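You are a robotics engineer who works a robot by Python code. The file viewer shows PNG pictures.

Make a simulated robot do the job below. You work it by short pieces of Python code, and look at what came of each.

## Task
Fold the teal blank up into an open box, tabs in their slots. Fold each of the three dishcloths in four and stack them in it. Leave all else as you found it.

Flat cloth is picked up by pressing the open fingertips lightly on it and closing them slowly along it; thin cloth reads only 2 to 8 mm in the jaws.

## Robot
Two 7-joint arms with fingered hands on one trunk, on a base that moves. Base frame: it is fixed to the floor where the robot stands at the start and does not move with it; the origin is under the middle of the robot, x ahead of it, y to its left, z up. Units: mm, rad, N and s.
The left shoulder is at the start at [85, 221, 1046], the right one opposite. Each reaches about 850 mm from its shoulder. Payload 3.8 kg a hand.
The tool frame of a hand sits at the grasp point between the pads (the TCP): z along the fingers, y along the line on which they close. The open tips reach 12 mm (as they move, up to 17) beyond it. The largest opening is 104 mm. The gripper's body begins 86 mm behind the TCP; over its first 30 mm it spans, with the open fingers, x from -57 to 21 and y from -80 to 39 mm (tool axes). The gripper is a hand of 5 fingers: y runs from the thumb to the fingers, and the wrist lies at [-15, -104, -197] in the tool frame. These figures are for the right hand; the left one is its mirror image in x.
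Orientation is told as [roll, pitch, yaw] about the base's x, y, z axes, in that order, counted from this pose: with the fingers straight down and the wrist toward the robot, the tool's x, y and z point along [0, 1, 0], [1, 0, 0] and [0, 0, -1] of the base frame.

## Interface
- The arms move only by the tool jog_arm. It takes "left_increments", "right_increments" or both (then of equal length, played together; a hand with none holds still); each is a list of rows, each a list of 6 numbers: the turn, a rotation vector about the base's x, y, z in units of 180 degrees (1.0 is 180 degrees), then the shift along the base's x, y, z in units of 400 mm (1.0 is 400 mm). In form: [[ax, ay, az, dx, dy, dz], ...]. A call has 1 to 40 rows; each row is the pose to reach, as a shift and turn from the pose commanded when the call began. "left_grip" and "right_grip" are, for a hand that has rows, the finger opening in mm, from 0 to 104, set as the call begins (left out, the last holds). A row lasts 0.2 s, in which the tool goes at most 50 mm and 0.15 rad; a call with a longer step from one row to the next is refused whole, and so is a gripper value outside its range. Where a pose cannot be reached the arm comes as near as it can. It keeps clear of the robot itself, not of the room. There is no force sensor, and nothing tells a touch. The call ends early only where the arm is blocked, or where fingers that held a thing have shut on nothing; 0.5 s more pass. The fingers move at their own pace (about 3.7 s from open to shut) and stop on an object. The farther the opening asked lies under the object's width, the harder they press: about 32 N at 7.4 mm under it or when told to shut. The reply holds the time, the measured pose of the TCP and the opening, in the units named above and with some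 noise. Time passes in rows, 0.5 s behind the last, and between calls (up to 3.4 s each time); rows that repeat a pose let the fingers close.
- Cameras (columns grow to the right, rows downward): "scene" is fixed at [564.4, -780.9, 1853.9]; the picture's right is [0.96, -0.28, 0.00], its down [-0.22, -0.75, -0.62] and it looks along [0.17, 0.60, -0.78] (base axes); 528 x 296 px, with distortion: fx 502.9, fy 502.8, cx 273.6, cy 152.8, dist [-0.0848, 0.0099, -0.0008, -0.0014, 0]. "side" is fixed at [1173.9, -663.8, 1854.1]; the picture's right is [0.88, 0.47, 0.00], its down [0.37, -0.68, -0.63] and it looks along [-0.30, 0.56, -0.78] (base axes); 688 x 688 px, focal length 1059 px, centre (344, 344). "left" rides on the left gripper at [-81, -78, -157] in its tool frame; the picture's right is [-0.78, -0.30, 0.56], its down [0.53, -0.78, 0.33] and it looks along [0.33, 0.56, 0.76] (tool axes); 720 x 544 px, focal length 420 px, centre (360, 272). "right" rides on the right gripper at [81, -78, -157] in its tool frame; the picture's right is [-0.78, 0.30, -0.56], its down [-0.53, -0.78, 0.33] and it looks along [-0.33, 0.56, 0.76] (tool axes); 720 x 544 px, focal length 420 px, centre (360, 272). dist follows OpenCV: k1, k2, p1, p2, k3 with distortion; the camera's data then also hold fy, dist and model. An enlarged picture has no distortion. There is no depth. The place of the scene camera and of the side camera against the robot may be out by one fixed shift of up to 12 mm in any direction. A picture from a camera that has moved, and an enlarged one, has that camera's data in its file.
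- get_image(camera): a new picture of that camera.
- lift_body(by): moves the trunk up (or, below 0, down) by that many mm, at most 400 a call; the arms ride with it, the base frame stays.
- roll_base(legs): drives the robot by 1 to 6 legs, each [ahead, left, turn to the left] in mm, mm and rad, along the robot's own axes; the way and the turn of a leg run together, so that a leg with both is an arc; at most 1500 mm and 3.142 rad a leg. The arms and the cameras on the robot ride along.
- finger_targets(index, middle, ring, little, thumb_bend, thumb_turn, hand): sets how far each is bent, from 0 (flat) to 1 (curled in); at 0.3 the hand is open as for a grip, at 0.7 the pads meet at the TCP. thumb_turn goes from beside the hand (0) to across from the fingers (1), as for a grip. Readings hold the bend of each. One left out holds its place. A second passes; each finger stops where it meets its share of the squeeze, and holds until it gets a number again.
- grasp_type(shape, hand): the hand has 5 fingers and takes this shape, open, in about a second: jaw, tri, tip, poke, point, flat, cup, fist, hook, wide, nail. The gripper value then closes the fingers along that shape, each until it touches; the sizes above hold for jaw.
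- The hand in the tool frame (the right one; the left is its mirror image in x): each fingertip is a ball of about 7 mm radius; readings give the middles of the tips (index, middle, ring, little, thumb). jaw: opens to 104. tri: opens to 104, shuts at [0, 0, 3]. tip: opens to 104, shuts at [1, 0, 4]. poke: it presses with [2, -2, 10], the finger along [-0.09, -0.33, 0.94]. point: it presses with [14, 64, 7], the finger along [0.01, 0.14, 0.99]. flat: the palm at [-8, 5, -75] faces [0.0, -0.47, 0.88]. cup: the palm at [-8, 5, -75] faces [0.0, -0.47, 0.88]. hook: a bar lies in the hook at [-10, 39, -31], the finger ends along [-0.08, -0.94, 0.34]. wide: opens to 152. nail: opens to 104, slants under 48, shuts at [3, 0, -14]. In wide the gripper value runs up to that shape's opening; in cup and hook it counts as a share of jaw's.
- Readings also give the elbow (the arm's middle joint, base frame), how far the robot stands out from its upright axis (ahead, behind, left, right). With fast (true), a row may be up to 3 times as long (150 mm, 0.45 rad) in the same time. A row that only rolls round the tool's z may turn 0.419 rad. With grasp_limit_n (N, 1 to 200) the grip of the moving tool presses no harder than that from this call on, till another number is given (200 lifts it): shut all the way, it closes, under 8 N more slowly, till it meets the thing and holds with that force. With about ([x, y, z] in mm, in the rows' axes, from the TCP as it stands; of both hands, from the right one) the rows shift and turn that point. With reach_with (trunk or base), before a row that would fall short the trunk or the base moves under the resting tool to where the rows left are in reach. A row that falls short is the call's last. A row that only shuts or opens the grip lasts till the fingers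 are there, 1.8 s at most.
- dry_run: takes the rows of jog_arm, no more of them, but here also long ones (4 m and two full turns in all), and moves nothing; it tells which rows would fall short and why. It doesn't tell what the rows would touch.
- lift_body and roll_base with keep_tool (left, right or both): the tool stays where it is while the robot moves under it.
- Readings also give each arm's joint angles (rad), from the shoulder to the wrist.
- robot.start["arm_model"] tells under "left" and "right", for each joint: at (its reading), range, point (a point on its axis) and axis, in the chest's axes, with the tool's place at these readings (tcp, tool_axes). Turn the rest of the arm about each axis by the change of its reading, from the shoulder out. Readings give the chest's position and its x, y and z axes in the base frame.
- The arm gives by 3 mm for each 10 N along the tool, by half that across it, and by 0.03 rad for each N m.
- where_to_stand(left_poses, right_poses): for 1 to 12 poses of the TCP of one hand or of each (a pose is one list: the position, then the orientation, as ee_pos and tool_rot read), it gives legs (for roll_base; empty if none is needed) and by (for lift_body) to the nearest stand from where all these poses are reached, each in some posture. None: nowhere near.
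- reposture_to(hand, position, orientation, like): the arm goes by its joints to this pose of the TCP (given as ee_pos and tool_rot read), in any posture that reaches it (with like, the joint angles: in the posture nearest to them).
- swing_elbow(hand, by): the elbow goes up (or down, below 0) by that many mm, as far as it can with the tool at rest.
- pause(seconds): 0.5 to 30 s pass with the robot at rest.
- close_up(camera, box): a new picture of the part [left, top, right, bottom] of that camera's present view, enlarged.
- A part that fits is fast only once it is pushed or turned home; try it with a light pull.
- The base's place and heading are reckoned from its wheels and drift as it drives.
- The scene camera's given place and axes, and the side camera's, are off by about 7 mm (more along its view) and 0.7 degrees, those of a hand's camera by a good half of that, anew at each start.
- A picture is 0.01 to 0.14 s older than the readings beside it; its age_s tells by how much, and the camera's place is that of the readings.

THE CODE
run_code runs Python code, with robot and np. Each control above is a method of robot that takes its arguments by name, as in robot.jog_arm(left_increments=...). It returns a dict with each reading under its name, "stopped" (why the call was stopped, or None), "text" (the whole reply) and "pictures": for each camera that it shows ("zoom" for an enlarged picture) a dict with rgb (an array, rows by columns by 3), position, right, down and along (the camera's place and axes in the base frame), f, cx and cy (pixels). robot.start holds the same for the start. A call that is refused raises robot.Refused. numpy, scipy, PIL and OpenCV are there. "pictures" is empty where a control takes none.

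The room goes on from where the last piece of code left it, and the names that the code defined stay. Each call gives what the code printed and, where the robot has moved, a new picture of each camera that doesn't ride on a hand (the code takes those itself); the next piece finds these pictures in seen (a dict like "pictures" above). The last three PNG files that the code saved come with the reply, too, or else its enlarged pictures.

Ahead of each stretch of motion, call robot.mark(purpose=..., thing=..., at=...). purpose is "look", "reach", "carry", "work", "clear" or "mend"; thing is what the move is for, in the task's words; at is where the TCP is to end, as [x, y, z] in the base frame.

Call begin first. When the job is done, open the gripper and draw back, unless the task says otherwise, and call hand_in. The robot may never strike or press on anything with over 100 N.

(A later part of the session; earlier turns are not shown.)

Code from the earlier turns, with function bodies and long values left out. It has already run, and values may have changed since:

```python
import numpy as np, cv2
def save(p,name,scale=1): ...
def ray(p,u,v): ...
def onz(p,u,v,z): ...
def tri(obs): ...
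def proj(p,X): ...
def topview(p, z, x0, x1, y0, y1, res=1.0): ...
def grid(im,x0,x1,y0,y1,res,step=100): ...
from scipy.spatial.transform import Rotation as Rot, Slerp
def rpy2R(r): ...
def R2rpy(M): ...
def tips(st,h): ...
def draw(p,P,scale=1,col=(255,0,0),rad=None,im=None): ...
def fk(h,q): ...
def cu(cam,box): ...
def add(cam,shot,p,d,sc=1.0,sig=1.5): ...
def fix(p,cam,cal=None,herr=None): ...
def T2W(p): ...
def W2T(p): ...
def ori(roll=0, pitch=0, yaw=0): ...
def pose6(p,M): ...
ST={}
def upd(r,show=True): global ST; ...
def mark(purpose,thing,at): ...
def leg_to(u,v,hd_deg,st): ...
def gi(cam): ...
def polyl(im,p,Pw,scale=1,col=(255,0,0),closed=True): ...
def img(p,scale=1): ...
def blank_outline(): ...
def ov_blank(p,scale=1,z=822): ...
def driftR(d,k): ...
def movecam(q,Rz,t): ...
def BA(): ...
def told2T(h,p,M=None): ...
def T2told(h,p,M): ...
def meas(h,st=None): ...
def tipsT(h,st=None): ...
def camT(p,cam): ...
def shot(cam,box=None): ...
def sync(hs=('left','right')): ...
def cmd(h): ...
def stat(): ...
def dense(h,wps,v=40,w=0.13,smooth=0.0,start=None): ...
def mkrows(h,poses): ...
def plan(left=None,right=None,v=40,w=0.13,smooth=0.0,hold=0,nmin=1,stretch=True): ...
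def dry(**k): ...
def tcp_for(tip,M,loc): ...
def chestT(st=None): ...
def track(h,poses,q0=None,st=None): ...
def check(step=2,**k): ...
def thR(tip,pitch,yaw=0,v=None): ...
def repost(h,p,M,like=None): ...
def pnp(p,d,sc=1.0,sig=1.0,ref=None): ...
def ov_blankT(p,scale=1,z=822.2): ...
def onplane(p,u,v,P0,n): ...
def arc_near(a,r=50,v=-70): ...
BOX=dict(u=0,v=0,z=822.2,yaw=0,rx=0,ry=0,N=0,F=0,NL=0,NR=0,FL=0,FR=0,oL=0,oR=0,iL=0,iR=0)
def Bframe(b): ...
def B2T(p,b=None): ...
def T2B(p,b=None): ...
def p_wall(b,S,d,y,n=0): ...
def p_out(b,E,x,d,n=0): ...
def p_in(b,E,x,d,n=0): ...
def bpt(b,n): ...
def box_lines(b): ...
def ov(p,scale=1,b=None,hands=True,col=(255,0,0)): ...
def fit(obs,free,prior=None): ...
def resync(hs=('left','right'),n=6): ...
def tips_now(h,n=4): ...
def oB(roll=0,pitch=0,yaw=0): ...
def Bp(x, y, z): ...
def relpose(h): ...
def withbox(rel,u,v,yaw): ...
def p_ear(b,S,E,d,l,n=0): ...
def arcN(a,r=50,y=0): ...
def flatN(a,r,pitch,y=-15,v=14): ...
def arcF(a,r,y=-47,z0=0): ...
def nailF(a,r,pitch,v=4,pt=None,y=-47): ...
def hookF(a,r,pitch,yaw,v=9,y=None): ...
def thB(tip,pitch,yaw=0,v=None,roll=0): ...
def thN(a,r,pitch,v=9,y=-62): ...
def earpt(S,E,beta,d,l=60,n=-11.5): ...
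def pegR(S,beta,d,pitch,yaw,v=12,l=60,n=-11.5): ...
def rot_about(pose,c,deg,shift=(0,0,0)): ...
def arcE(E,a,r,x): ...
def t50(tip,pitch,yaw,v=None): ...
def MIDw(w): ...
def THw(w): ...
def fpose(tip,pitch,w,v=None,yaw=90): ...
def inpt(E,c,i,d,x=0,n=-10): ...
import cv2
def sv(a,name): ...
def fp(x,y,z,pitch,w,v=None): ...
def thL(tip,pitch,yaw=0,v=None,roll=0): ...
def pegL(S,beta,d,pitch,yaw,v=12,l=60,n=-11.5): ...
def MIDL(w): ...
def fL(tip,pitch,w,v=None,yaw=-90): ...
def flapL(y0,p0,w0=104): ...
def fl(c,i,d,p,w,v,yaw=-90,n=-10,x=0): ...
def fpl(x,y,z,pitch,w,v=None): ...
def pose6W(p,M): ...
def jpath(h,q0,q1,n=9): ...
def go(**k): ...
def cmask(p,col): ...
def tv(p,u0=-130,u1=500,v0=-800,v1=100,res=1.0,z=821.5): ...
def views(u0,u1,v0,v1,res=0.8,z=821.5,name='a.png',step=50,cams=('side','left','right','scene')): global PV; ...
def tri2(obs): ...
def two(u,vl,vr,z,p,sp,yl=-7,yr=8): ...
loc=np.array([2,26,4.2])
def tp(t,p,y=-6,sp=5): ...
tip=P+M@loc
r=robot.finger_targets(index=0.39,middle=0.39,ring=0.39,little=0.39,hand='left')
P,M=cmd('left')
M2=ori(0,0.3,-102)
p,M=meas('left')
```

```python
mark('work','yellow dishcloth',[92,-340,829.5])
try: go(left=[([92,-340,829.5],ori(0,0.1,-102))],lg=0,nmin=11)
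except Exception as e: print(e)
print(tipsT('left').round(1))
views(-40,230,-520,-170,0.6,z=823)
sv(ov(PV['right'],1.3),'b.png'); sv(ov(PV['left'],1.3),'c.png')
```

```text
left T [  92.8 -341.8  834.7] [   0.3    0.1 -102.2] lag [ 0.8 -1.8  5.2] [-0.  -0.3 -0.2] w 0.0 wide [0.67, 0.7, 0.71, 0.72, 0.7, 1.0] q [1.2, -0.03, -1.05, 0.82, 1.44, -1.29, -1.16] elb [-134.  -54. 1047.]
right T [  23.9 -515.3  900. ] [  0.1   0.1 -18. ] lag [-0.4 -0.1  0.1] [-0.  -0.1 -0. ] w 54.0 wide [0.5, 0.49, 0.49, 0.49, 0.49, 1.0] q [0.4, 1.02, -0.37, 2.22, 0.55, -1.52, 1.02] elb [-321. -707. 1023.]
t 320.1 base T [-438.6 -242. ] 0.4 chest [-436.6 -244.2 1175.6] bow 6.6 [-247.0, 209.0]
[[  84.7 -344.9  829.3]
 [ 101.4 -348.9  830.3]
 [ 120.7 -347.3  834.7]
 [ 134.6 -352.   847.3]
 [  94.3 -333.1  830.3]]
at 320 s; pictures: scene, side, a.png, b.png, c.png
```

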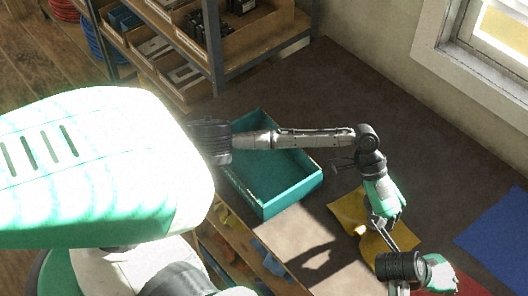

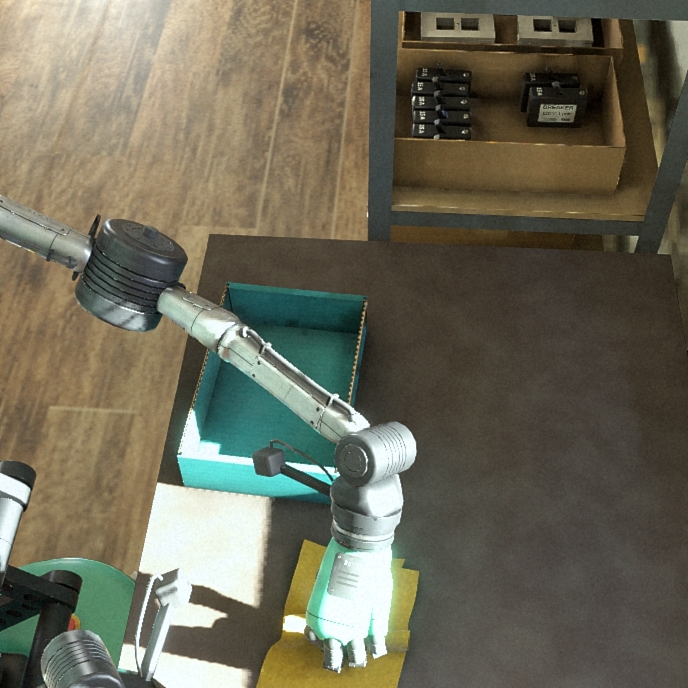

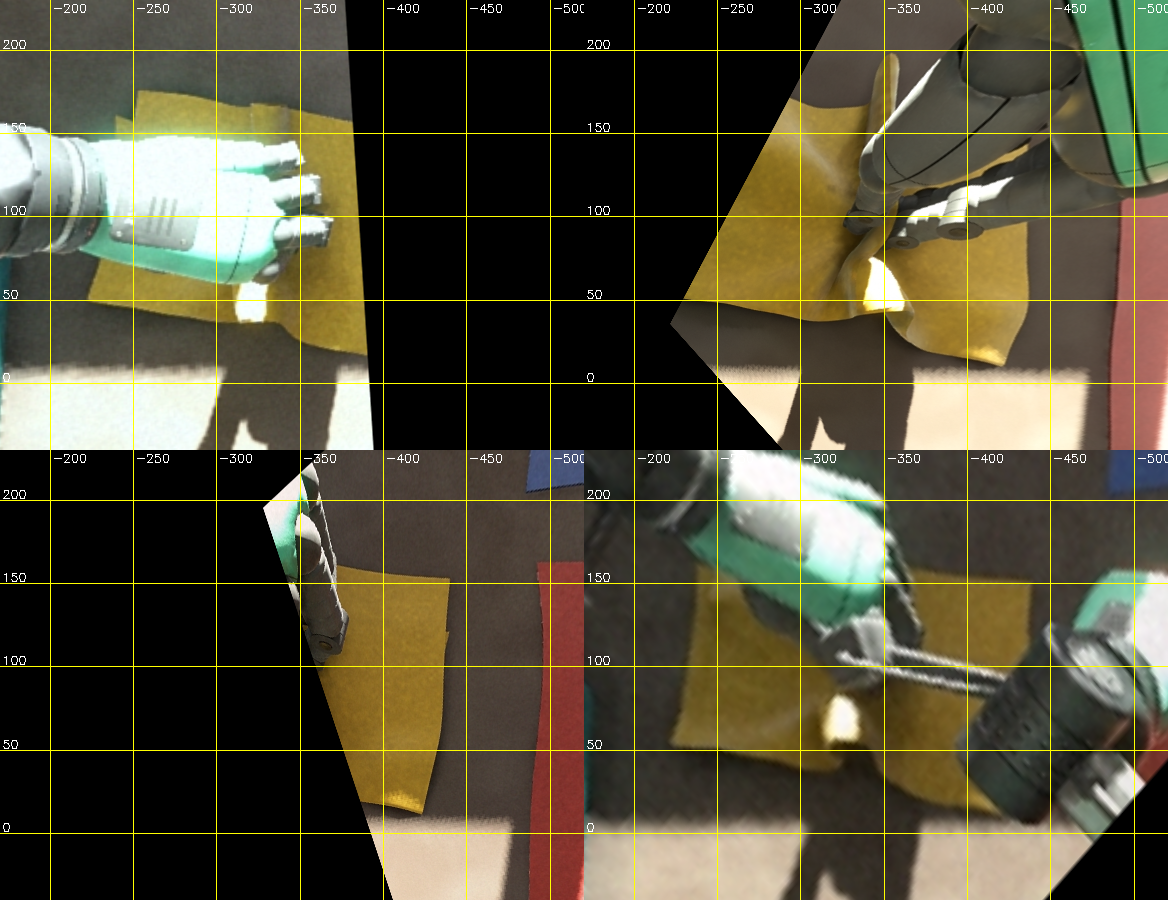

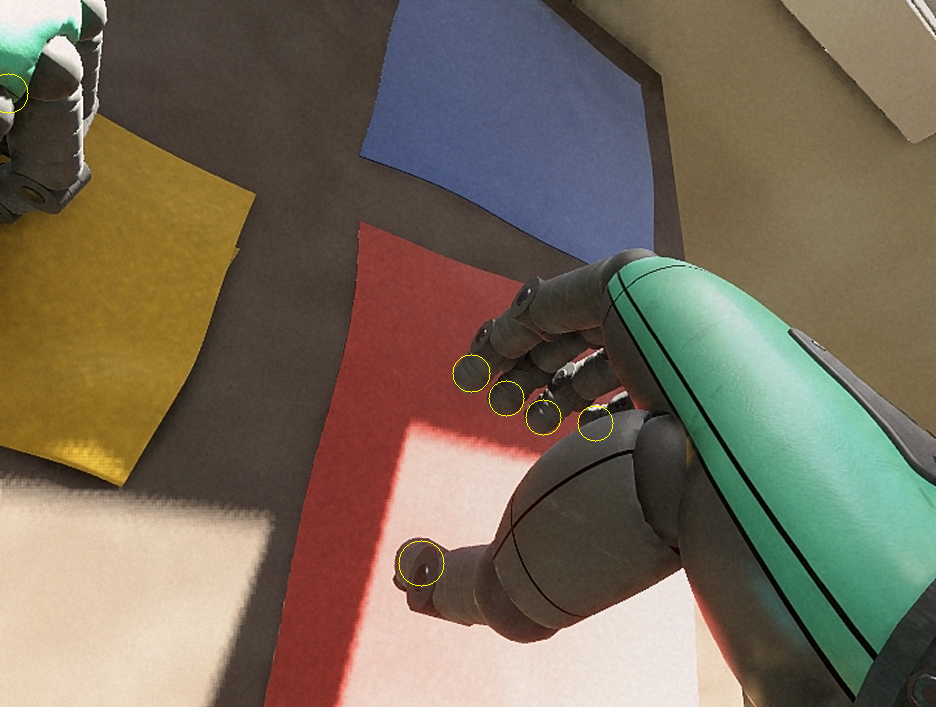

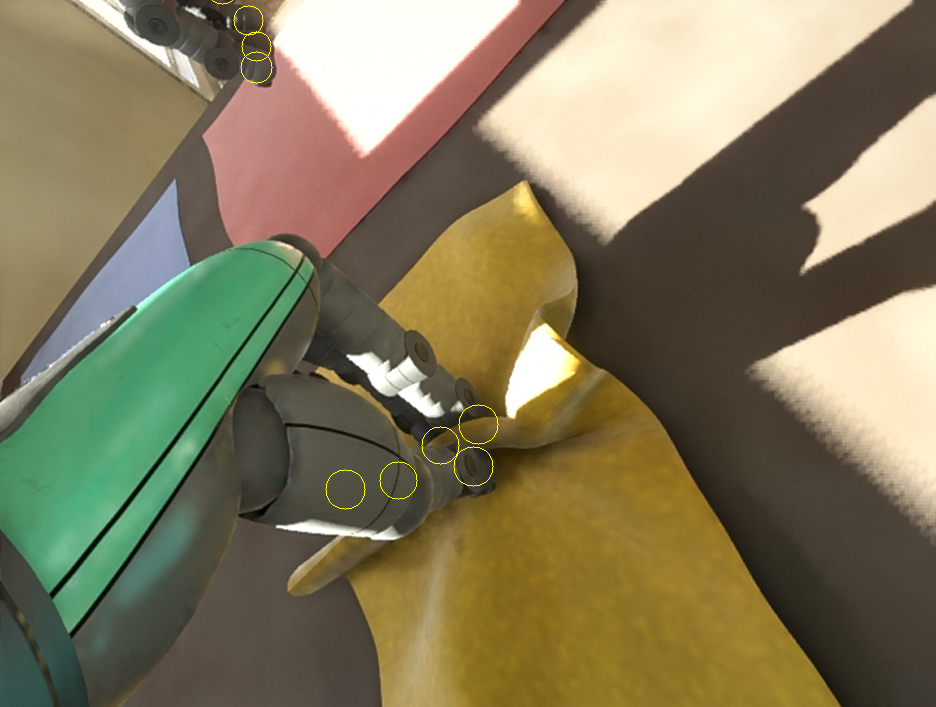

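```python
mark('carry','yellow dishcloth',[2,-135,1030])
go(left=[([92,-340,850],ori(0,0,-102),8),([90,-336,930],ori(0,0,-101),14),([80,-315,1000],ori(0,0,-99),18),([60,-265,1030],ori(0,0,-96),16)],smooth=0.8)
pl=shot('left'); pr=shot('right'); ps=shot('side'); pc=shot('scene',[270,90,450,220])
sv(ov(pl,1.3),'c.png'); sv(ov(pc,1.5),'b.png'); sv(ov(shot('side',[150,260,450,660]),1.3),'a.png')
```

```text
left T [  60.1 -263.9 1030.5] [  0.2   0.  -96.3] lag [0.1 1.1 0.5] [-0.  -0.2 -0.3] w 0.0 wide [0.68, 0.7, 0.72, 0.72, 0.7, 1.0] q [1.33, 0.29, -0.88, 1.42, 1.53, -1.57, -0.7] elb [-123.   42. 1088.]
right T [  24.5 -515.1  899.8] [  0.1   0.2 -18. ] lag [ 0.2  0.1 -0.1] [0. 0. 0.] w 54.0 wide [0.5, 0.49, 0.49, 0.49, 0.49, 1.0] q [0.4, 1.02, -0.37, 2.22, 0.56, -1.52, 1.02] elb [-321. -707. 1023.]
t 323.9 base T [-438.6 -242. ] 0.4 chest [-435.6 -243.8 1174.9] bow 6.7 [-247.0, 209.0]
at 325 s; pictures: scene, side, c.png, b.png, a.png
```

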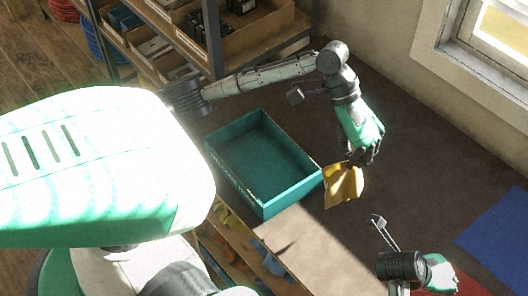

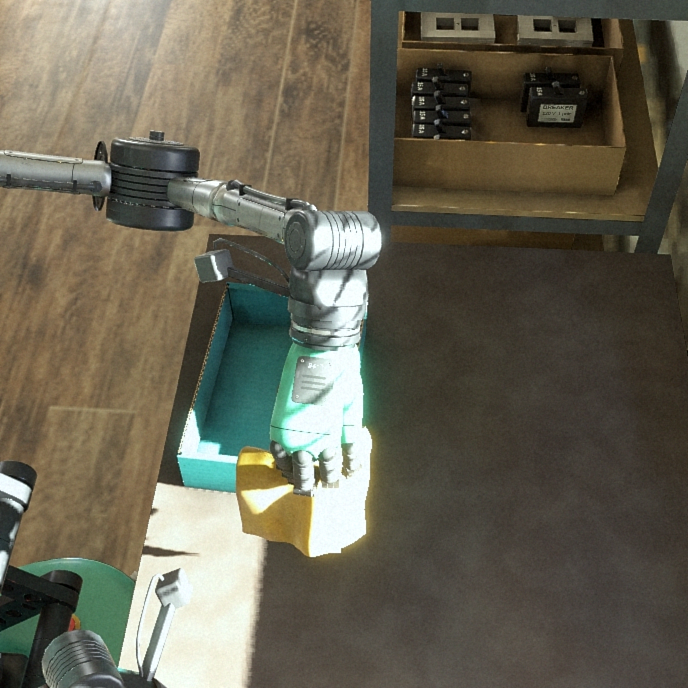

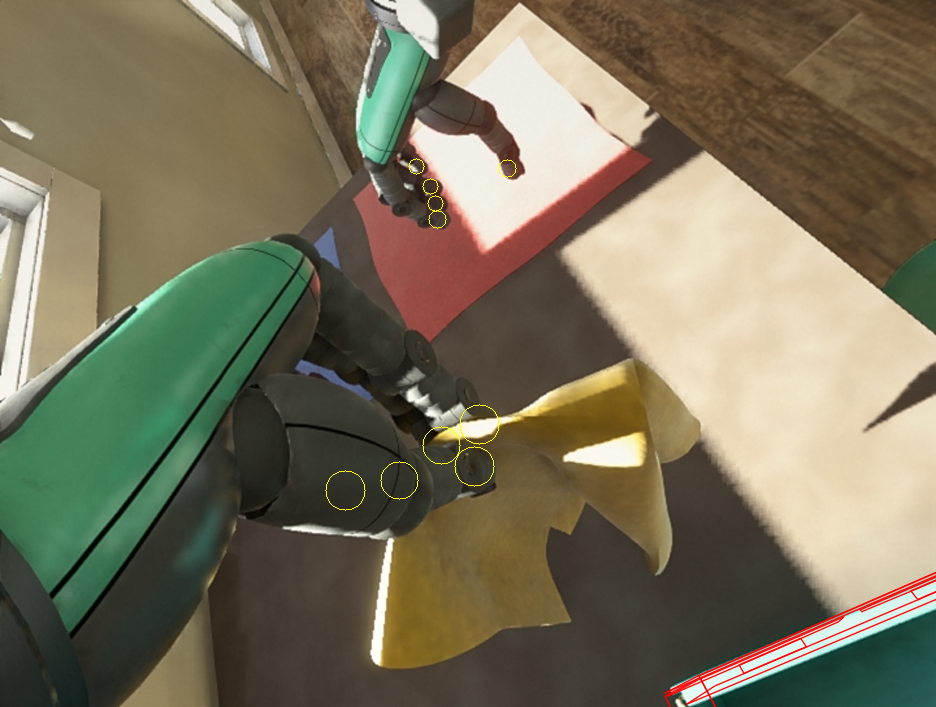

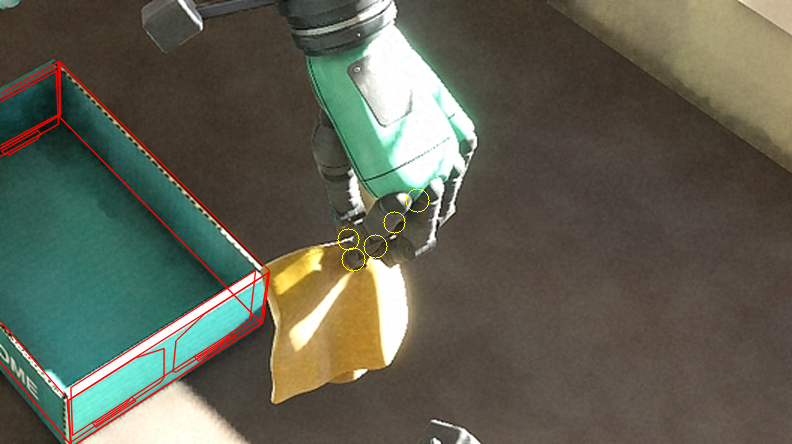

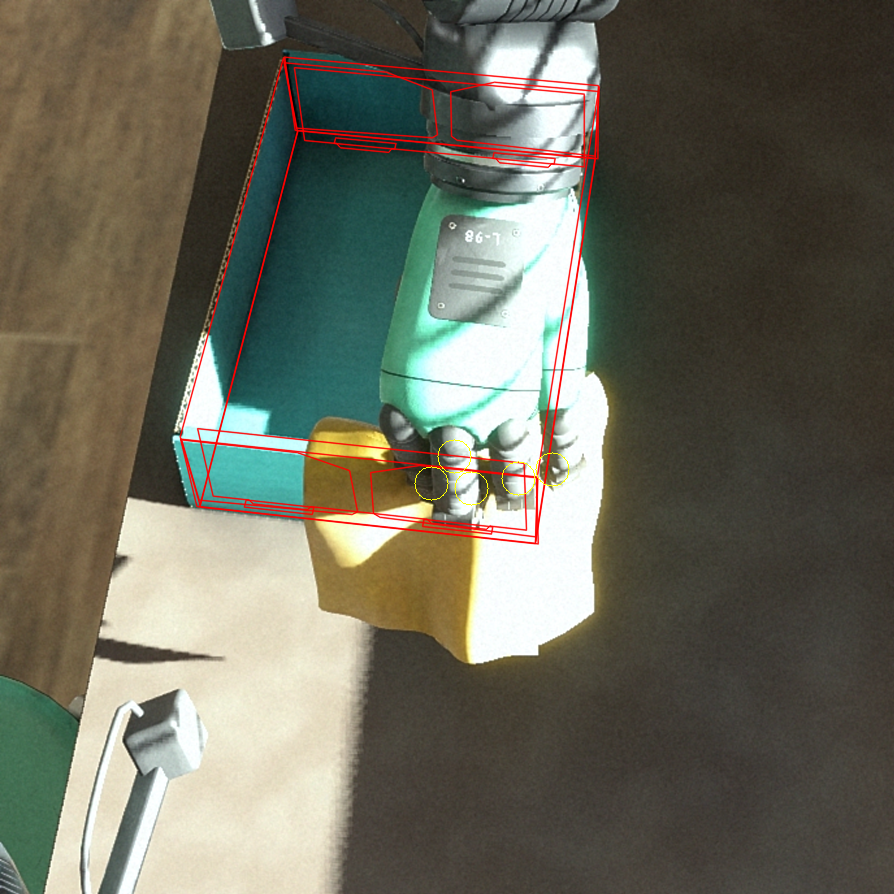

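```python
ps2=shot('side',[150,260,450,660])
print('finger near',tri2([(pl,(698,428),1.3),(pc,(274,403),1.5),(ps2,(321,608),1.3)]))
print('ridge near',tri2([(pl,(632,361),1.3),(ps2,(312,425),1.3)]))
print('finger far top',tri2([(pc,(395,362),1.5),(ps2,(594,610),1.3)]))
sv(ov(pr,1.3),'a.png')
print(BOX)
sv(ov(shot('left',[430,380,720,544]),1.3,hands=False),'b.png')
```

```text
finger near (array([  -0.8, -262.7,  907.9]), [2.6, 3.4, 3.2])
ridge near (array([  -1.1, -247.7, 1032.2]), [2.3, 2.3])
finger far top (array([ 113.5, -261.7,  876.8]), [19.4, 19.4])
{'u': np.float64(7.538972093685741), 'v': np.float64(-42.50932243598269), 'z': 822.2, 'yaw': np.float64(-3.64932980793967), 'rx': 0, 'ry': 0, 'N': np.float64(88.31146488709837), 'F': np.float64(88.15943527043372), 'NL': np.float64(89.76808982994646), 'NR': 90, 'FL': 90, 'FR': 90, 'oL': 90, 'oR': 90, 'iL': 180, 'iR': 180}
at 326 s; pictures: a.png, b.png
```

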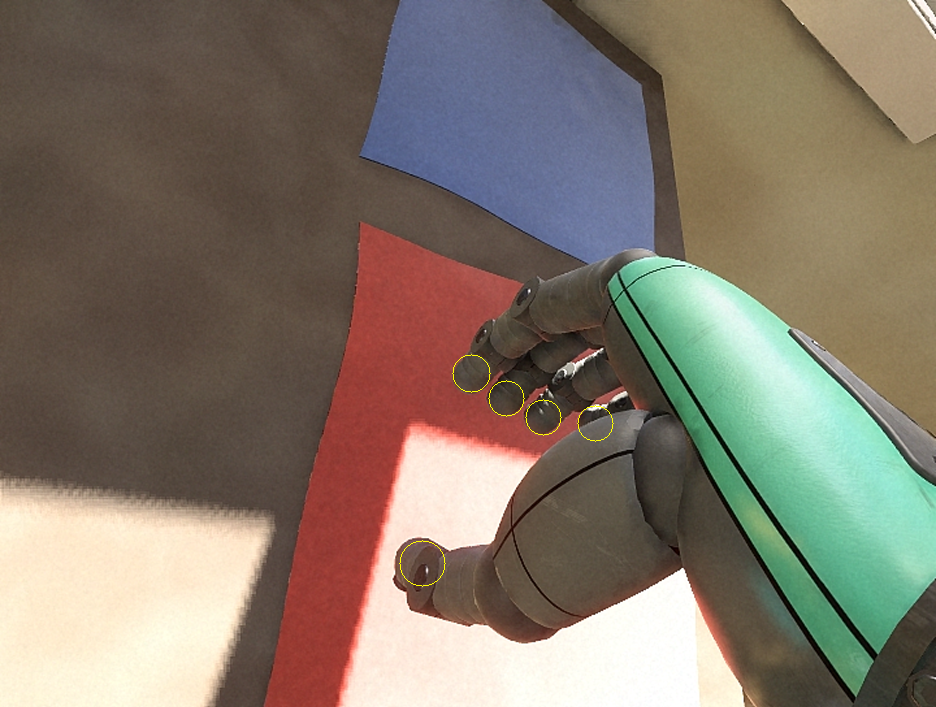

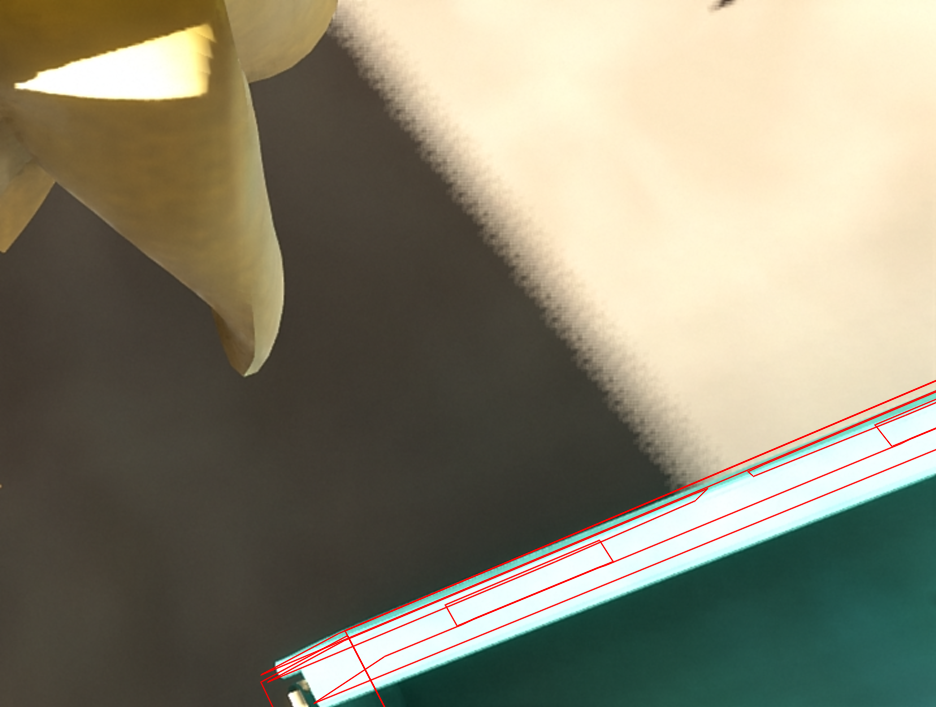

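```python
for uv in [(660,573),(570,621),(571,533)]: print(onz(pl,uv[0]/1.3,uv[1]/1.3,900).round())
print(onz(pl,380/1.3,662/1.3,1040).round())
def bw(x,y,z,p,sp,dy=0):
    q=B2T(np.array([x,y,0.])); return ([q[0],q[1],z],ori(0,p,-90+BOX['yaw']+dy),sp)
path=[bw(0,-170,1018,-8,18),bw(-3,-120,987,-14,16),bw(-3,-75,947,-18,15),bw(-3,-35,907,-20,14),bw(-3,0,874,-22,12),bw(-3,22,854,-22,9)]
check(step=3,left=path,smooth=0.8)
mark('carry','yellow dishcloth',path[-1][0])
go(left=path,smooth=0.8)
pl=shot('left'); sv(ov(pl,1.3),'c.png'); sv(ov(shot('scene',[190,90,370,230]),1.5,hands=False),'b.png'); sv(img(shot('side',[150,260,410,530]),1.3),'a.png')
```

```text
[  55. -216.  900.]
[ 107. -219.  900.]
[  85. -254.  900.]
[ 111. -214. 1040.]
left
  0 [  47. -254. 1027.] [1.28, 0.35, -0.85, 1.51, 1.55, -1.55, -0.67] err 0.0 elb [-135.   66. 1077.] d 493
  3 [   6. -220. 1020.] [1.12, 0.54, -0.76, 1.77, 1.61, -1.49, -0.62] err 0.0 elb [-170.  117. 1048.] d 439
  6 [  -3. -181.  999.] [0.97, 0.67, -0.66, 1.85, 1.7, -1.44, -0.73] err 0.0 elb [-206.  152. 1029.] d 422
  9 [  -2. -145.  971.] [0.83, 0.76, -0.59, 1.83, 1.78, -1.4, -0.89] err 0.0 elb [-237.  174. 1018.] d 426
  12 [   0. -112.  942.] [0.72, 0.81, -0.53, 1.78, 1.84, -1.39, -1.04] err 0.0 elb [-261.  187. 1011.] d 437
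  15 [  2. -83. 913.] [0.65, 0.85, -0.49, 1.71, 1.89, -1.4, -1.18] err 0.0 elb [-277.  194. 1007.] d 452
  18 [  4. -57. 887.] [0.59, 0.86, -0.47, 1.63, 1.93, -1.41, -1.3] err 0.0 elb [-287.  197. 1004.] d 469
  21 [  5. -33. 866.] [0.56, 0.86, -0.45, 1.55, 1.95, -1.44, -1.4] err 0.0 elb [-292.  198. 1002.] d 485
  23 [  6. -20. 854.] [0.55, 0.87, -0.45, 1.5, 1.96, -1.46, -1.45] err 0.0 elb [-294.  199. 1001.] d 494
left T [  6.2 -20.4 853.9] [  0.1 -21.8 -93.6] lag [ 0.3  0.  -0.1] [ 0.2 -0.1  0.1] w 0.0 wide [0.67, 0.7, 0.72, 0.72, 0.7, 1.0] q [0.56, 0.88, -0.47, 1.52, 1.97, -1.43, -1.45] elb [-292.  196. 1005.]
right T [  24.5 -515.3  899.7] [  0.1   0.2 -18. ] lag [ 0.2  0.  -0.2] [0. 0. 0.] w 54.0 wide [0.5, 0.49, 0.49, 0.49, 0.49, 1.0] q [0.4, 1.02, -0.37, 2.22, 0.56, -1.52, 1.02] elb [-321. -707. 1023.]
t 331.1 base T [-438.6 -242. ] 0.4 chest [-435.6 -244.2 1175.2] bow 6.6 [-247.0, 209.0]
at 331 s; pictures: scene, side, c.png, b.png, a.png
```

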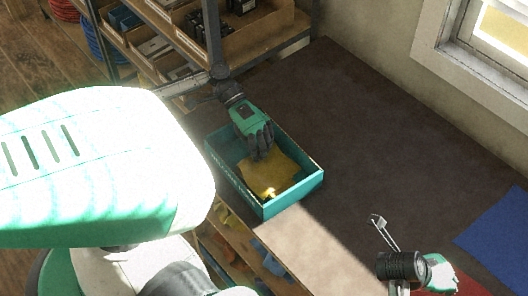

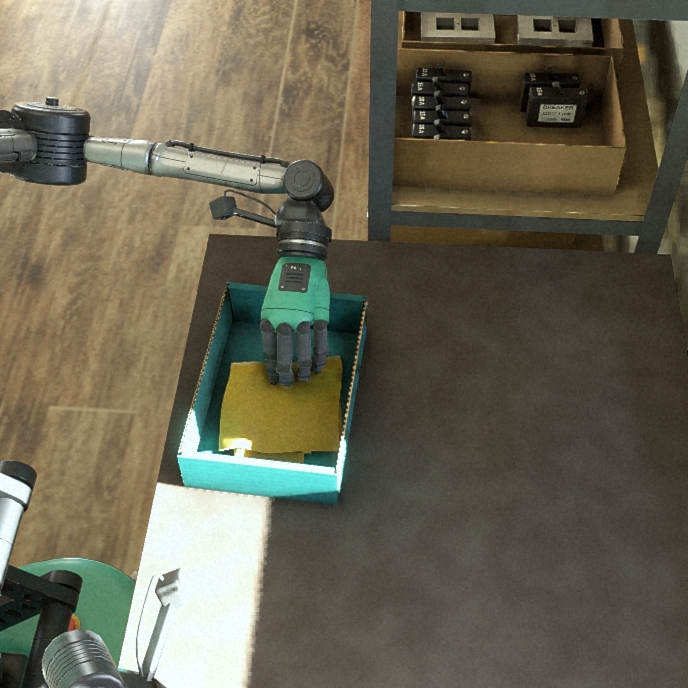

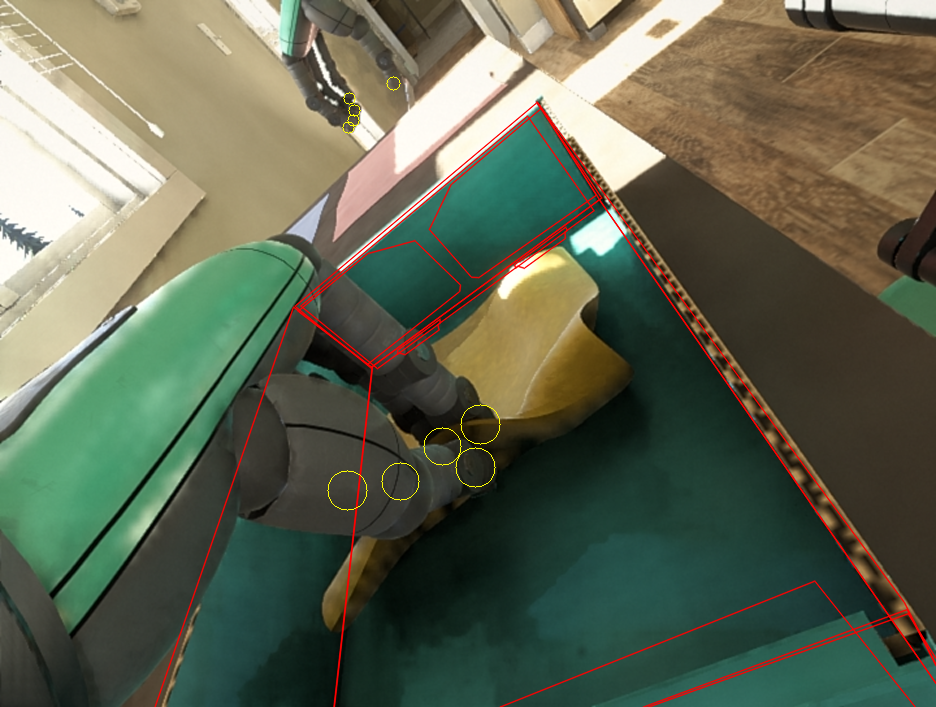

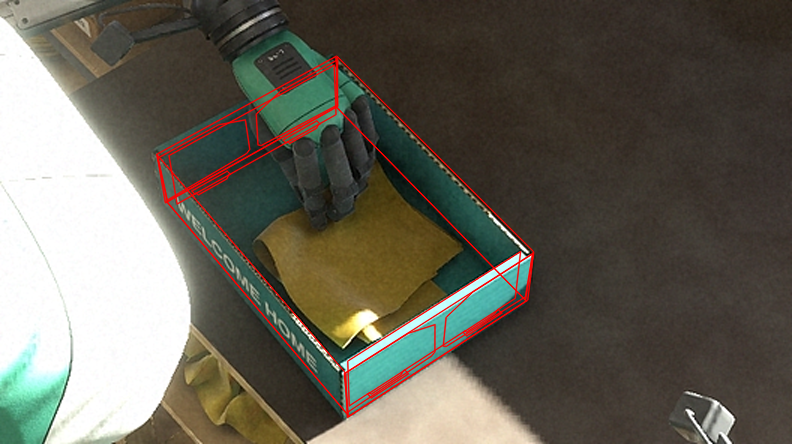

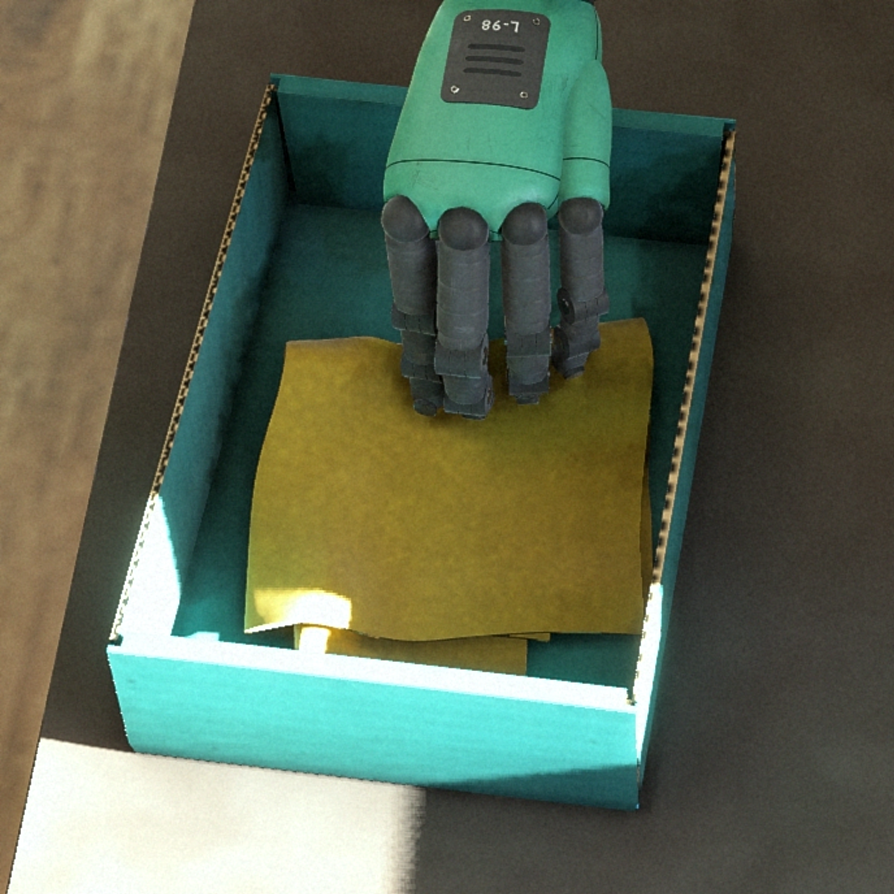

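```python
sv(img(shot('side',[205,400,360,490]),1.5),'a.png'); sv(img(shot('scene',[232,130,322,210]),2),'b.png'); sv(img(shot('left',[220,160,520,500]),1.3),'c.png')
```

```text
at 331 s; pictures: a.png, b.png, c.png
```

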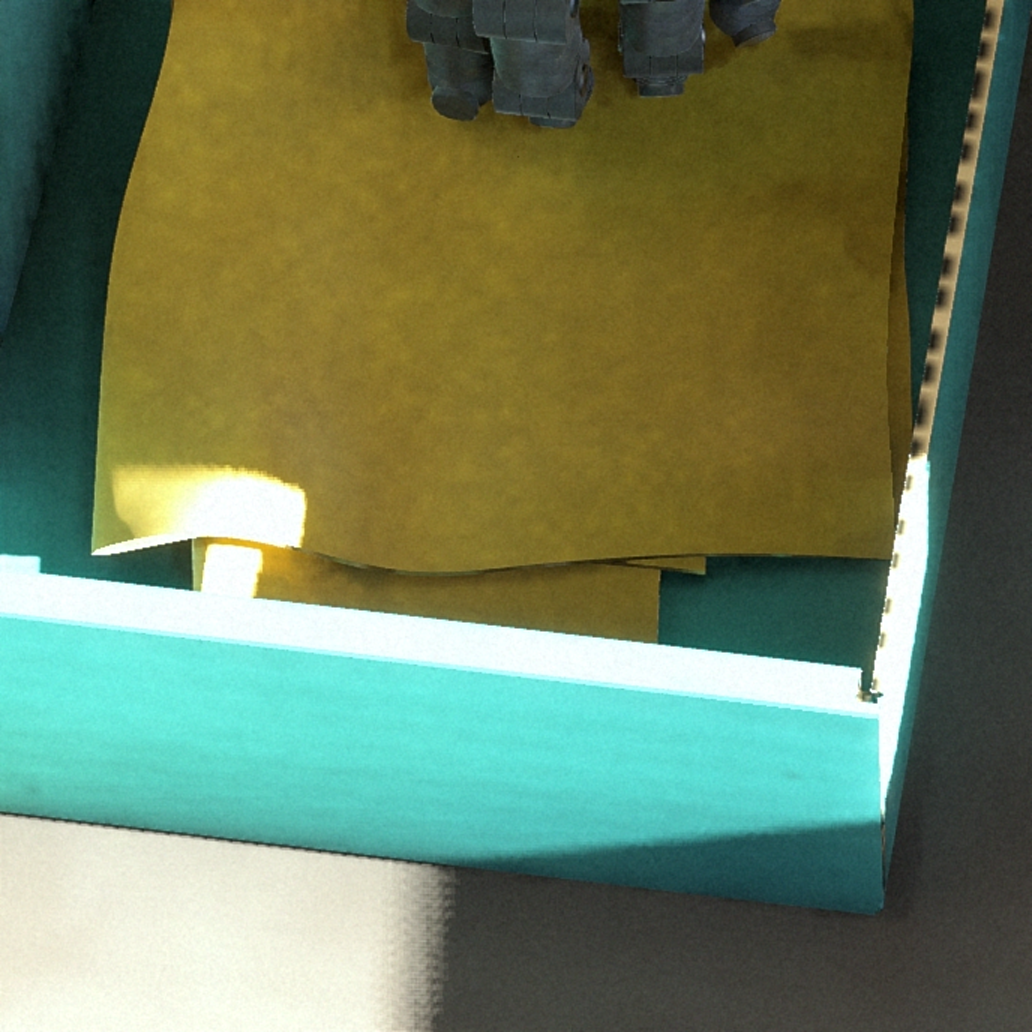

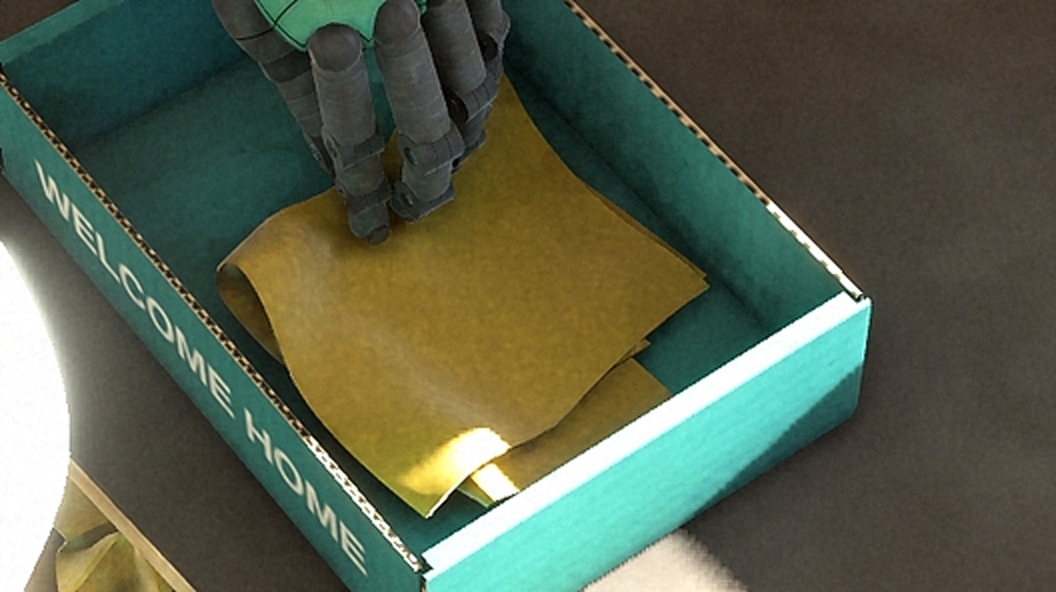

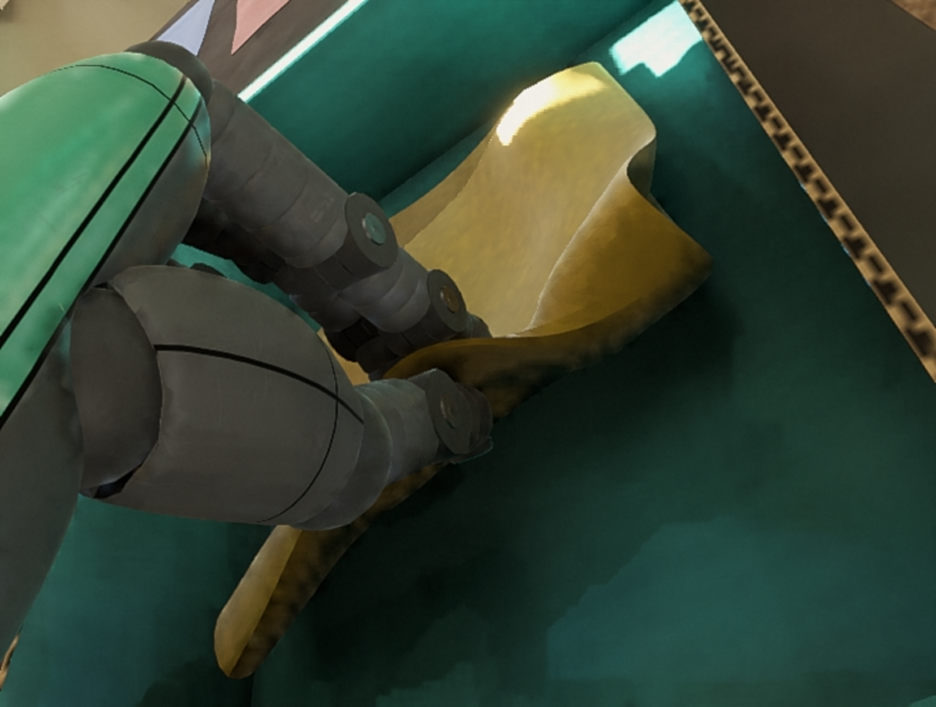

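```python
pa=shot('side',[205,400,360,490]); pb=shot('scene',[232,130,322,210]); pq=shot('left',[220,160,520,500])
def Bq(X): return T2B(np.array(X,float)).round()
X,e=tri2([(pa,(705,573),1.5),(pb,(650,345),2)]); print('inner right corner',Bq(X),X[2],e)
X,e=tri2([(pa,(92,553),1.5),(pb,(428,517),2),(pq,(598,63),1.3)]); print('top near corner',Bq(X),X[2],e)
print('top far corner',Bq(onz(pb,708/2,287/2,828)),'lowest',Bq(onz(pb,707/2,276/2,824)))
print('inner left edge',Bq(onz(pa,659/1.5,572/1.5,825)),Bq(onz(pa,658/1.5,640/1.5,825)),Bq(onz(pb,670/2,395/2,825)),'near side',Bq(onz(pa,192/1.5,585/1.5,825)))
print('inner left end',Bq(onz(pq,393/1.3,215/1.3,825)),Bq(onz(pq,478/1.3,147/1.3,825)))
```

```text
inner right corner [ 45. -68.   4.] 825.9 [0.1, 0.1]
top near corner [-59. -83.  13.] 835.4 [0.1, 0.6, 0.5]
top far corner [ 75. -62.   6.] lowest [ 80. -56.   2.]
inner left edge [ 37. -68.   3.] [ 39. -82.   3.] [ 38. -87.   3.] near side [-43. -81.   3.]
inner left end [ 31. -99.   3.] [  -8. -103.    3.]
at 331 s; pictures: 735_zoom.png, 736_zoom.png, 737_zoom.png
```

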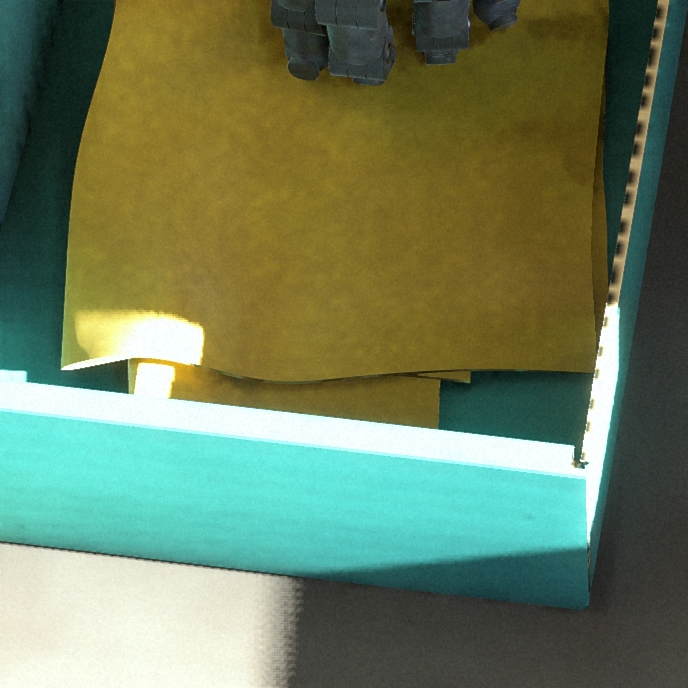

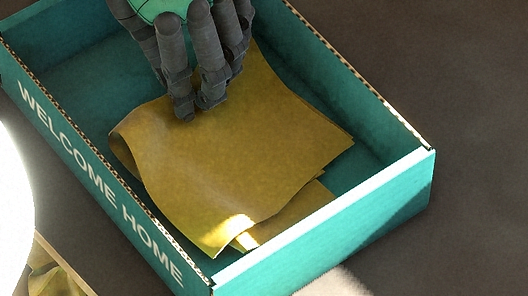

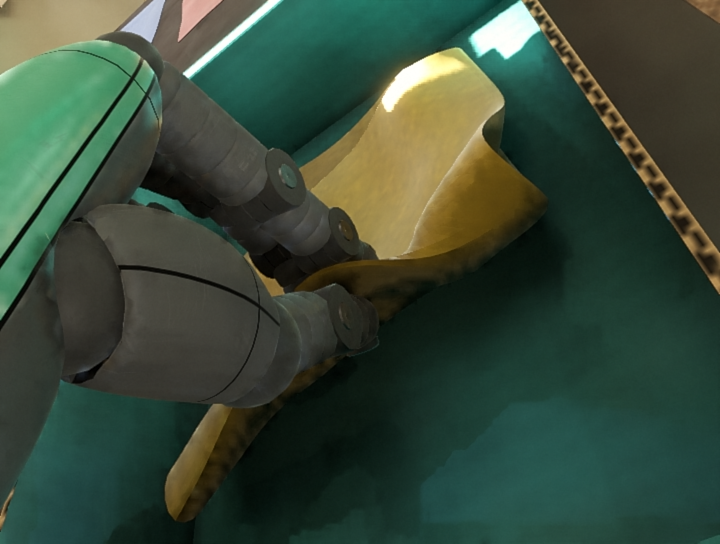

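```python
def Mzy(z,y):
    z=np.array(z,float); z/=np.linalg.norm(z); y=np.array(y,float); y-=z*(y@z); y/=np.linalg.norm(y); return np.column_stack([np.cross(y,z),y,z])
print(Mzy([0,0,-1],[1,0,0]),ori(0,0,0))
pathL=[bw(-3,5,900,-12,12),bw(-3,-25,1000,0,18),([5,-150,1045],ori(0,0,-105),25),([10,-290,1030],ori(0,0,-135),25)]
check(step=4,left=pathL,smooth=0.8)
def MR(psi,al):  # closing dir yaw psi, approach from the right, al degrees downward
    s,c=np.sin(np.radians(psi)),np.cos(np.radians(psi)); a=np.radians(al)
    return Mzy([-s*np.cos(a),c*np.cos(a),-np.sin(a)],[c,s,0])
for al in (15,30):
    check(step=4,right=[([60,-470,930],MR(20,60)),([95,-385,925],MR(40,al)),([55,-335,920],MR(40,al))],smooth=0.8)
```

```text
[[-0.  1.  0.]
 [ 1.  0.  0.]
 [ 0.  0. -1.]] [[ 0.  1.  0.]
 [ 1.  0.  0.]
 [ 0.  0. -1.]]
left
  0 [  6. -24. 865.] [0.58, 0.89, -0.48, 1.55, 1.94, -1.44, -1.4] err 0.0 elb [-292.  203. 1010.] d 485
  4 [  5. -41. 913.] [0.71, 0.92, -0.53, 1.71, 1.83, -1.46, -1.16] err 0.0 elb [-276.  208. 1029.] d 452
  8 [  3. -61. 979.] [0.92, 0.88, -0.58, 1.81, 1.75, -1.58, -0.91] err 0.0 elb [-242.  200. 1051.] d 432
  12 [   4. -125. 1032.] [1.15, 0.67, -0.69, 1.74, 1.73, -1.71, -0.82] err 0.0 elb [-184.  152. 1067.] d 445
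  16 [   7. -218. 1038.] [1.33, 0.4, -0.89, 1.52, 1.77, -1.75, -0.99] err 0.0 elb [-135.   78. 1092.] d 492
  19 [  10. -290. 1030.] [1.47, 0.16, -1.05, 1.23, 1.84, -1.77, -1.23] err 0.0 elb [-112.    7. 1122.] d 541
right
  0 [  30. -508.  904.] [0.35, 1.05, -0.3, 2.2, 0.68, -1.4, 0.94] err 0.0 elb [-333. -707. 1028.] d 335
  4 [  51. -481.  923.] [0.36, 0.98, -0.16, 1.95, 1.24, -1.18, 0.38] err 0.0 elb [-327. -699. 1017.] d 397
  8 [  72. -440.  928.] [0.59, 0.73, -0.23, 1.52, 1.63, -1.37, 0.01] err 0.0 elb [-268. -647.  987.] d 491
  12 [  91. -388.  925.] [0.85, 0.43, -0.29, 0.91, 1.84, -1.64, -0.18] err 0.0 elb [-196. -573.  990.] d 583
  14 [  55. -335.  920.] [0.67, 0.41, -0.28, 1.17, 1.85, -1.54, -0.07] err 0.0 elb [-229. -566.  956.] d 549
right
  0 [  30. -508.  905.] [0.35, 1.05, -0.3, 2.2, 0.68, -1.4, 0.94] err 0.0 elb [-333. -707. 1028.] d 336
  4 [  52. -480.  923.] [0.36, 0.98, -0.16, 1.95, 1.25, -1.18, 0.37] err 0.0 elb [-326. -698. 1016.] d 398
  8 [  78. -426.  927.] [0.65, 0.69, -0.27, 1.47, 1.62, -1.4, -0.03] err 0.0 elb [-254. -637.  987.] d 500
  12 [  55. -335.  920.] [0.67, 0.49, -0.33, 1.36, 1.72, -1.46, -0.06] err 0.0 elb [-234. -586.  963.] d 520
at 331 s; pictures: none, as the robot has not moved
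```

```python
mark('mend','yellow dishcloth',[10,-290,1030])
pathL=[bw(-3,8,900,-12,12),bw(-3,-20,1000,0,18),([5,-130,1048],ori(0,0,-103),22),([10,-290,1030],ori(0,0,-135),20)]
go(left=pathL,right=[([50,-495,925],MR(10,70)),([85,-450,935],MR(35,35))],smooth=0.8,rg=34)
pl=shot('left'); pr=shot('right'); ps=shot('side',[120,380,420,680]); pc=shot('scene',[270,120,450,250])
sv(ov(pl,1.3),'c.png'); sv(ov(pr,1.3),'b.png'); sv(np.vstack([cv2.resize(img(ps,1),(688,688)),cv2.resize(img(pc,1),(688,int(688*pc['rgb'].shape[0]/pc['rgb'].shape[1])))]),'a.png'); print(pc['rgb'].shape,ps['rgb'].shape)
```

```text
left T [   9.8 -290.1 1029.6] [  -0.2    0.2 -135. ] lag [-0.2 -0.1 -0.4] [ 0.2 -0.  -0. ] w 0.0 wide [0.68, 0.7, 0.72, 0.72, 0.7, 1.0] q [1.47, 0.16, -1.07, 1.24, 1.84, -1.76, -1.23] elb [-109.    1. 1122.]
right T [  85.4 -450.3  935.1] [54.9 -0.2 35.1] lag [ 0.4 -0.3  0.1] [ 0.  -0.3  0.1] w 32.2 wide [0.57, 0.57, 0.57, 0.57, 0.58, 1.0] q [0.78, 0.65, -0.29, 1.18, 1.78, -1.55, -0.18] elb [-223. -633. 1001.]
t 336.0 base T [-438.7 -242.1] 0.4 chest [-434.9 -244.2 1175. ] bow 6.7 [-247.0, 209.0]
(296, 528, 3) (688, 688, 3)
at 336 s; pictures: scene, side, c.png, b.png, a.png
```

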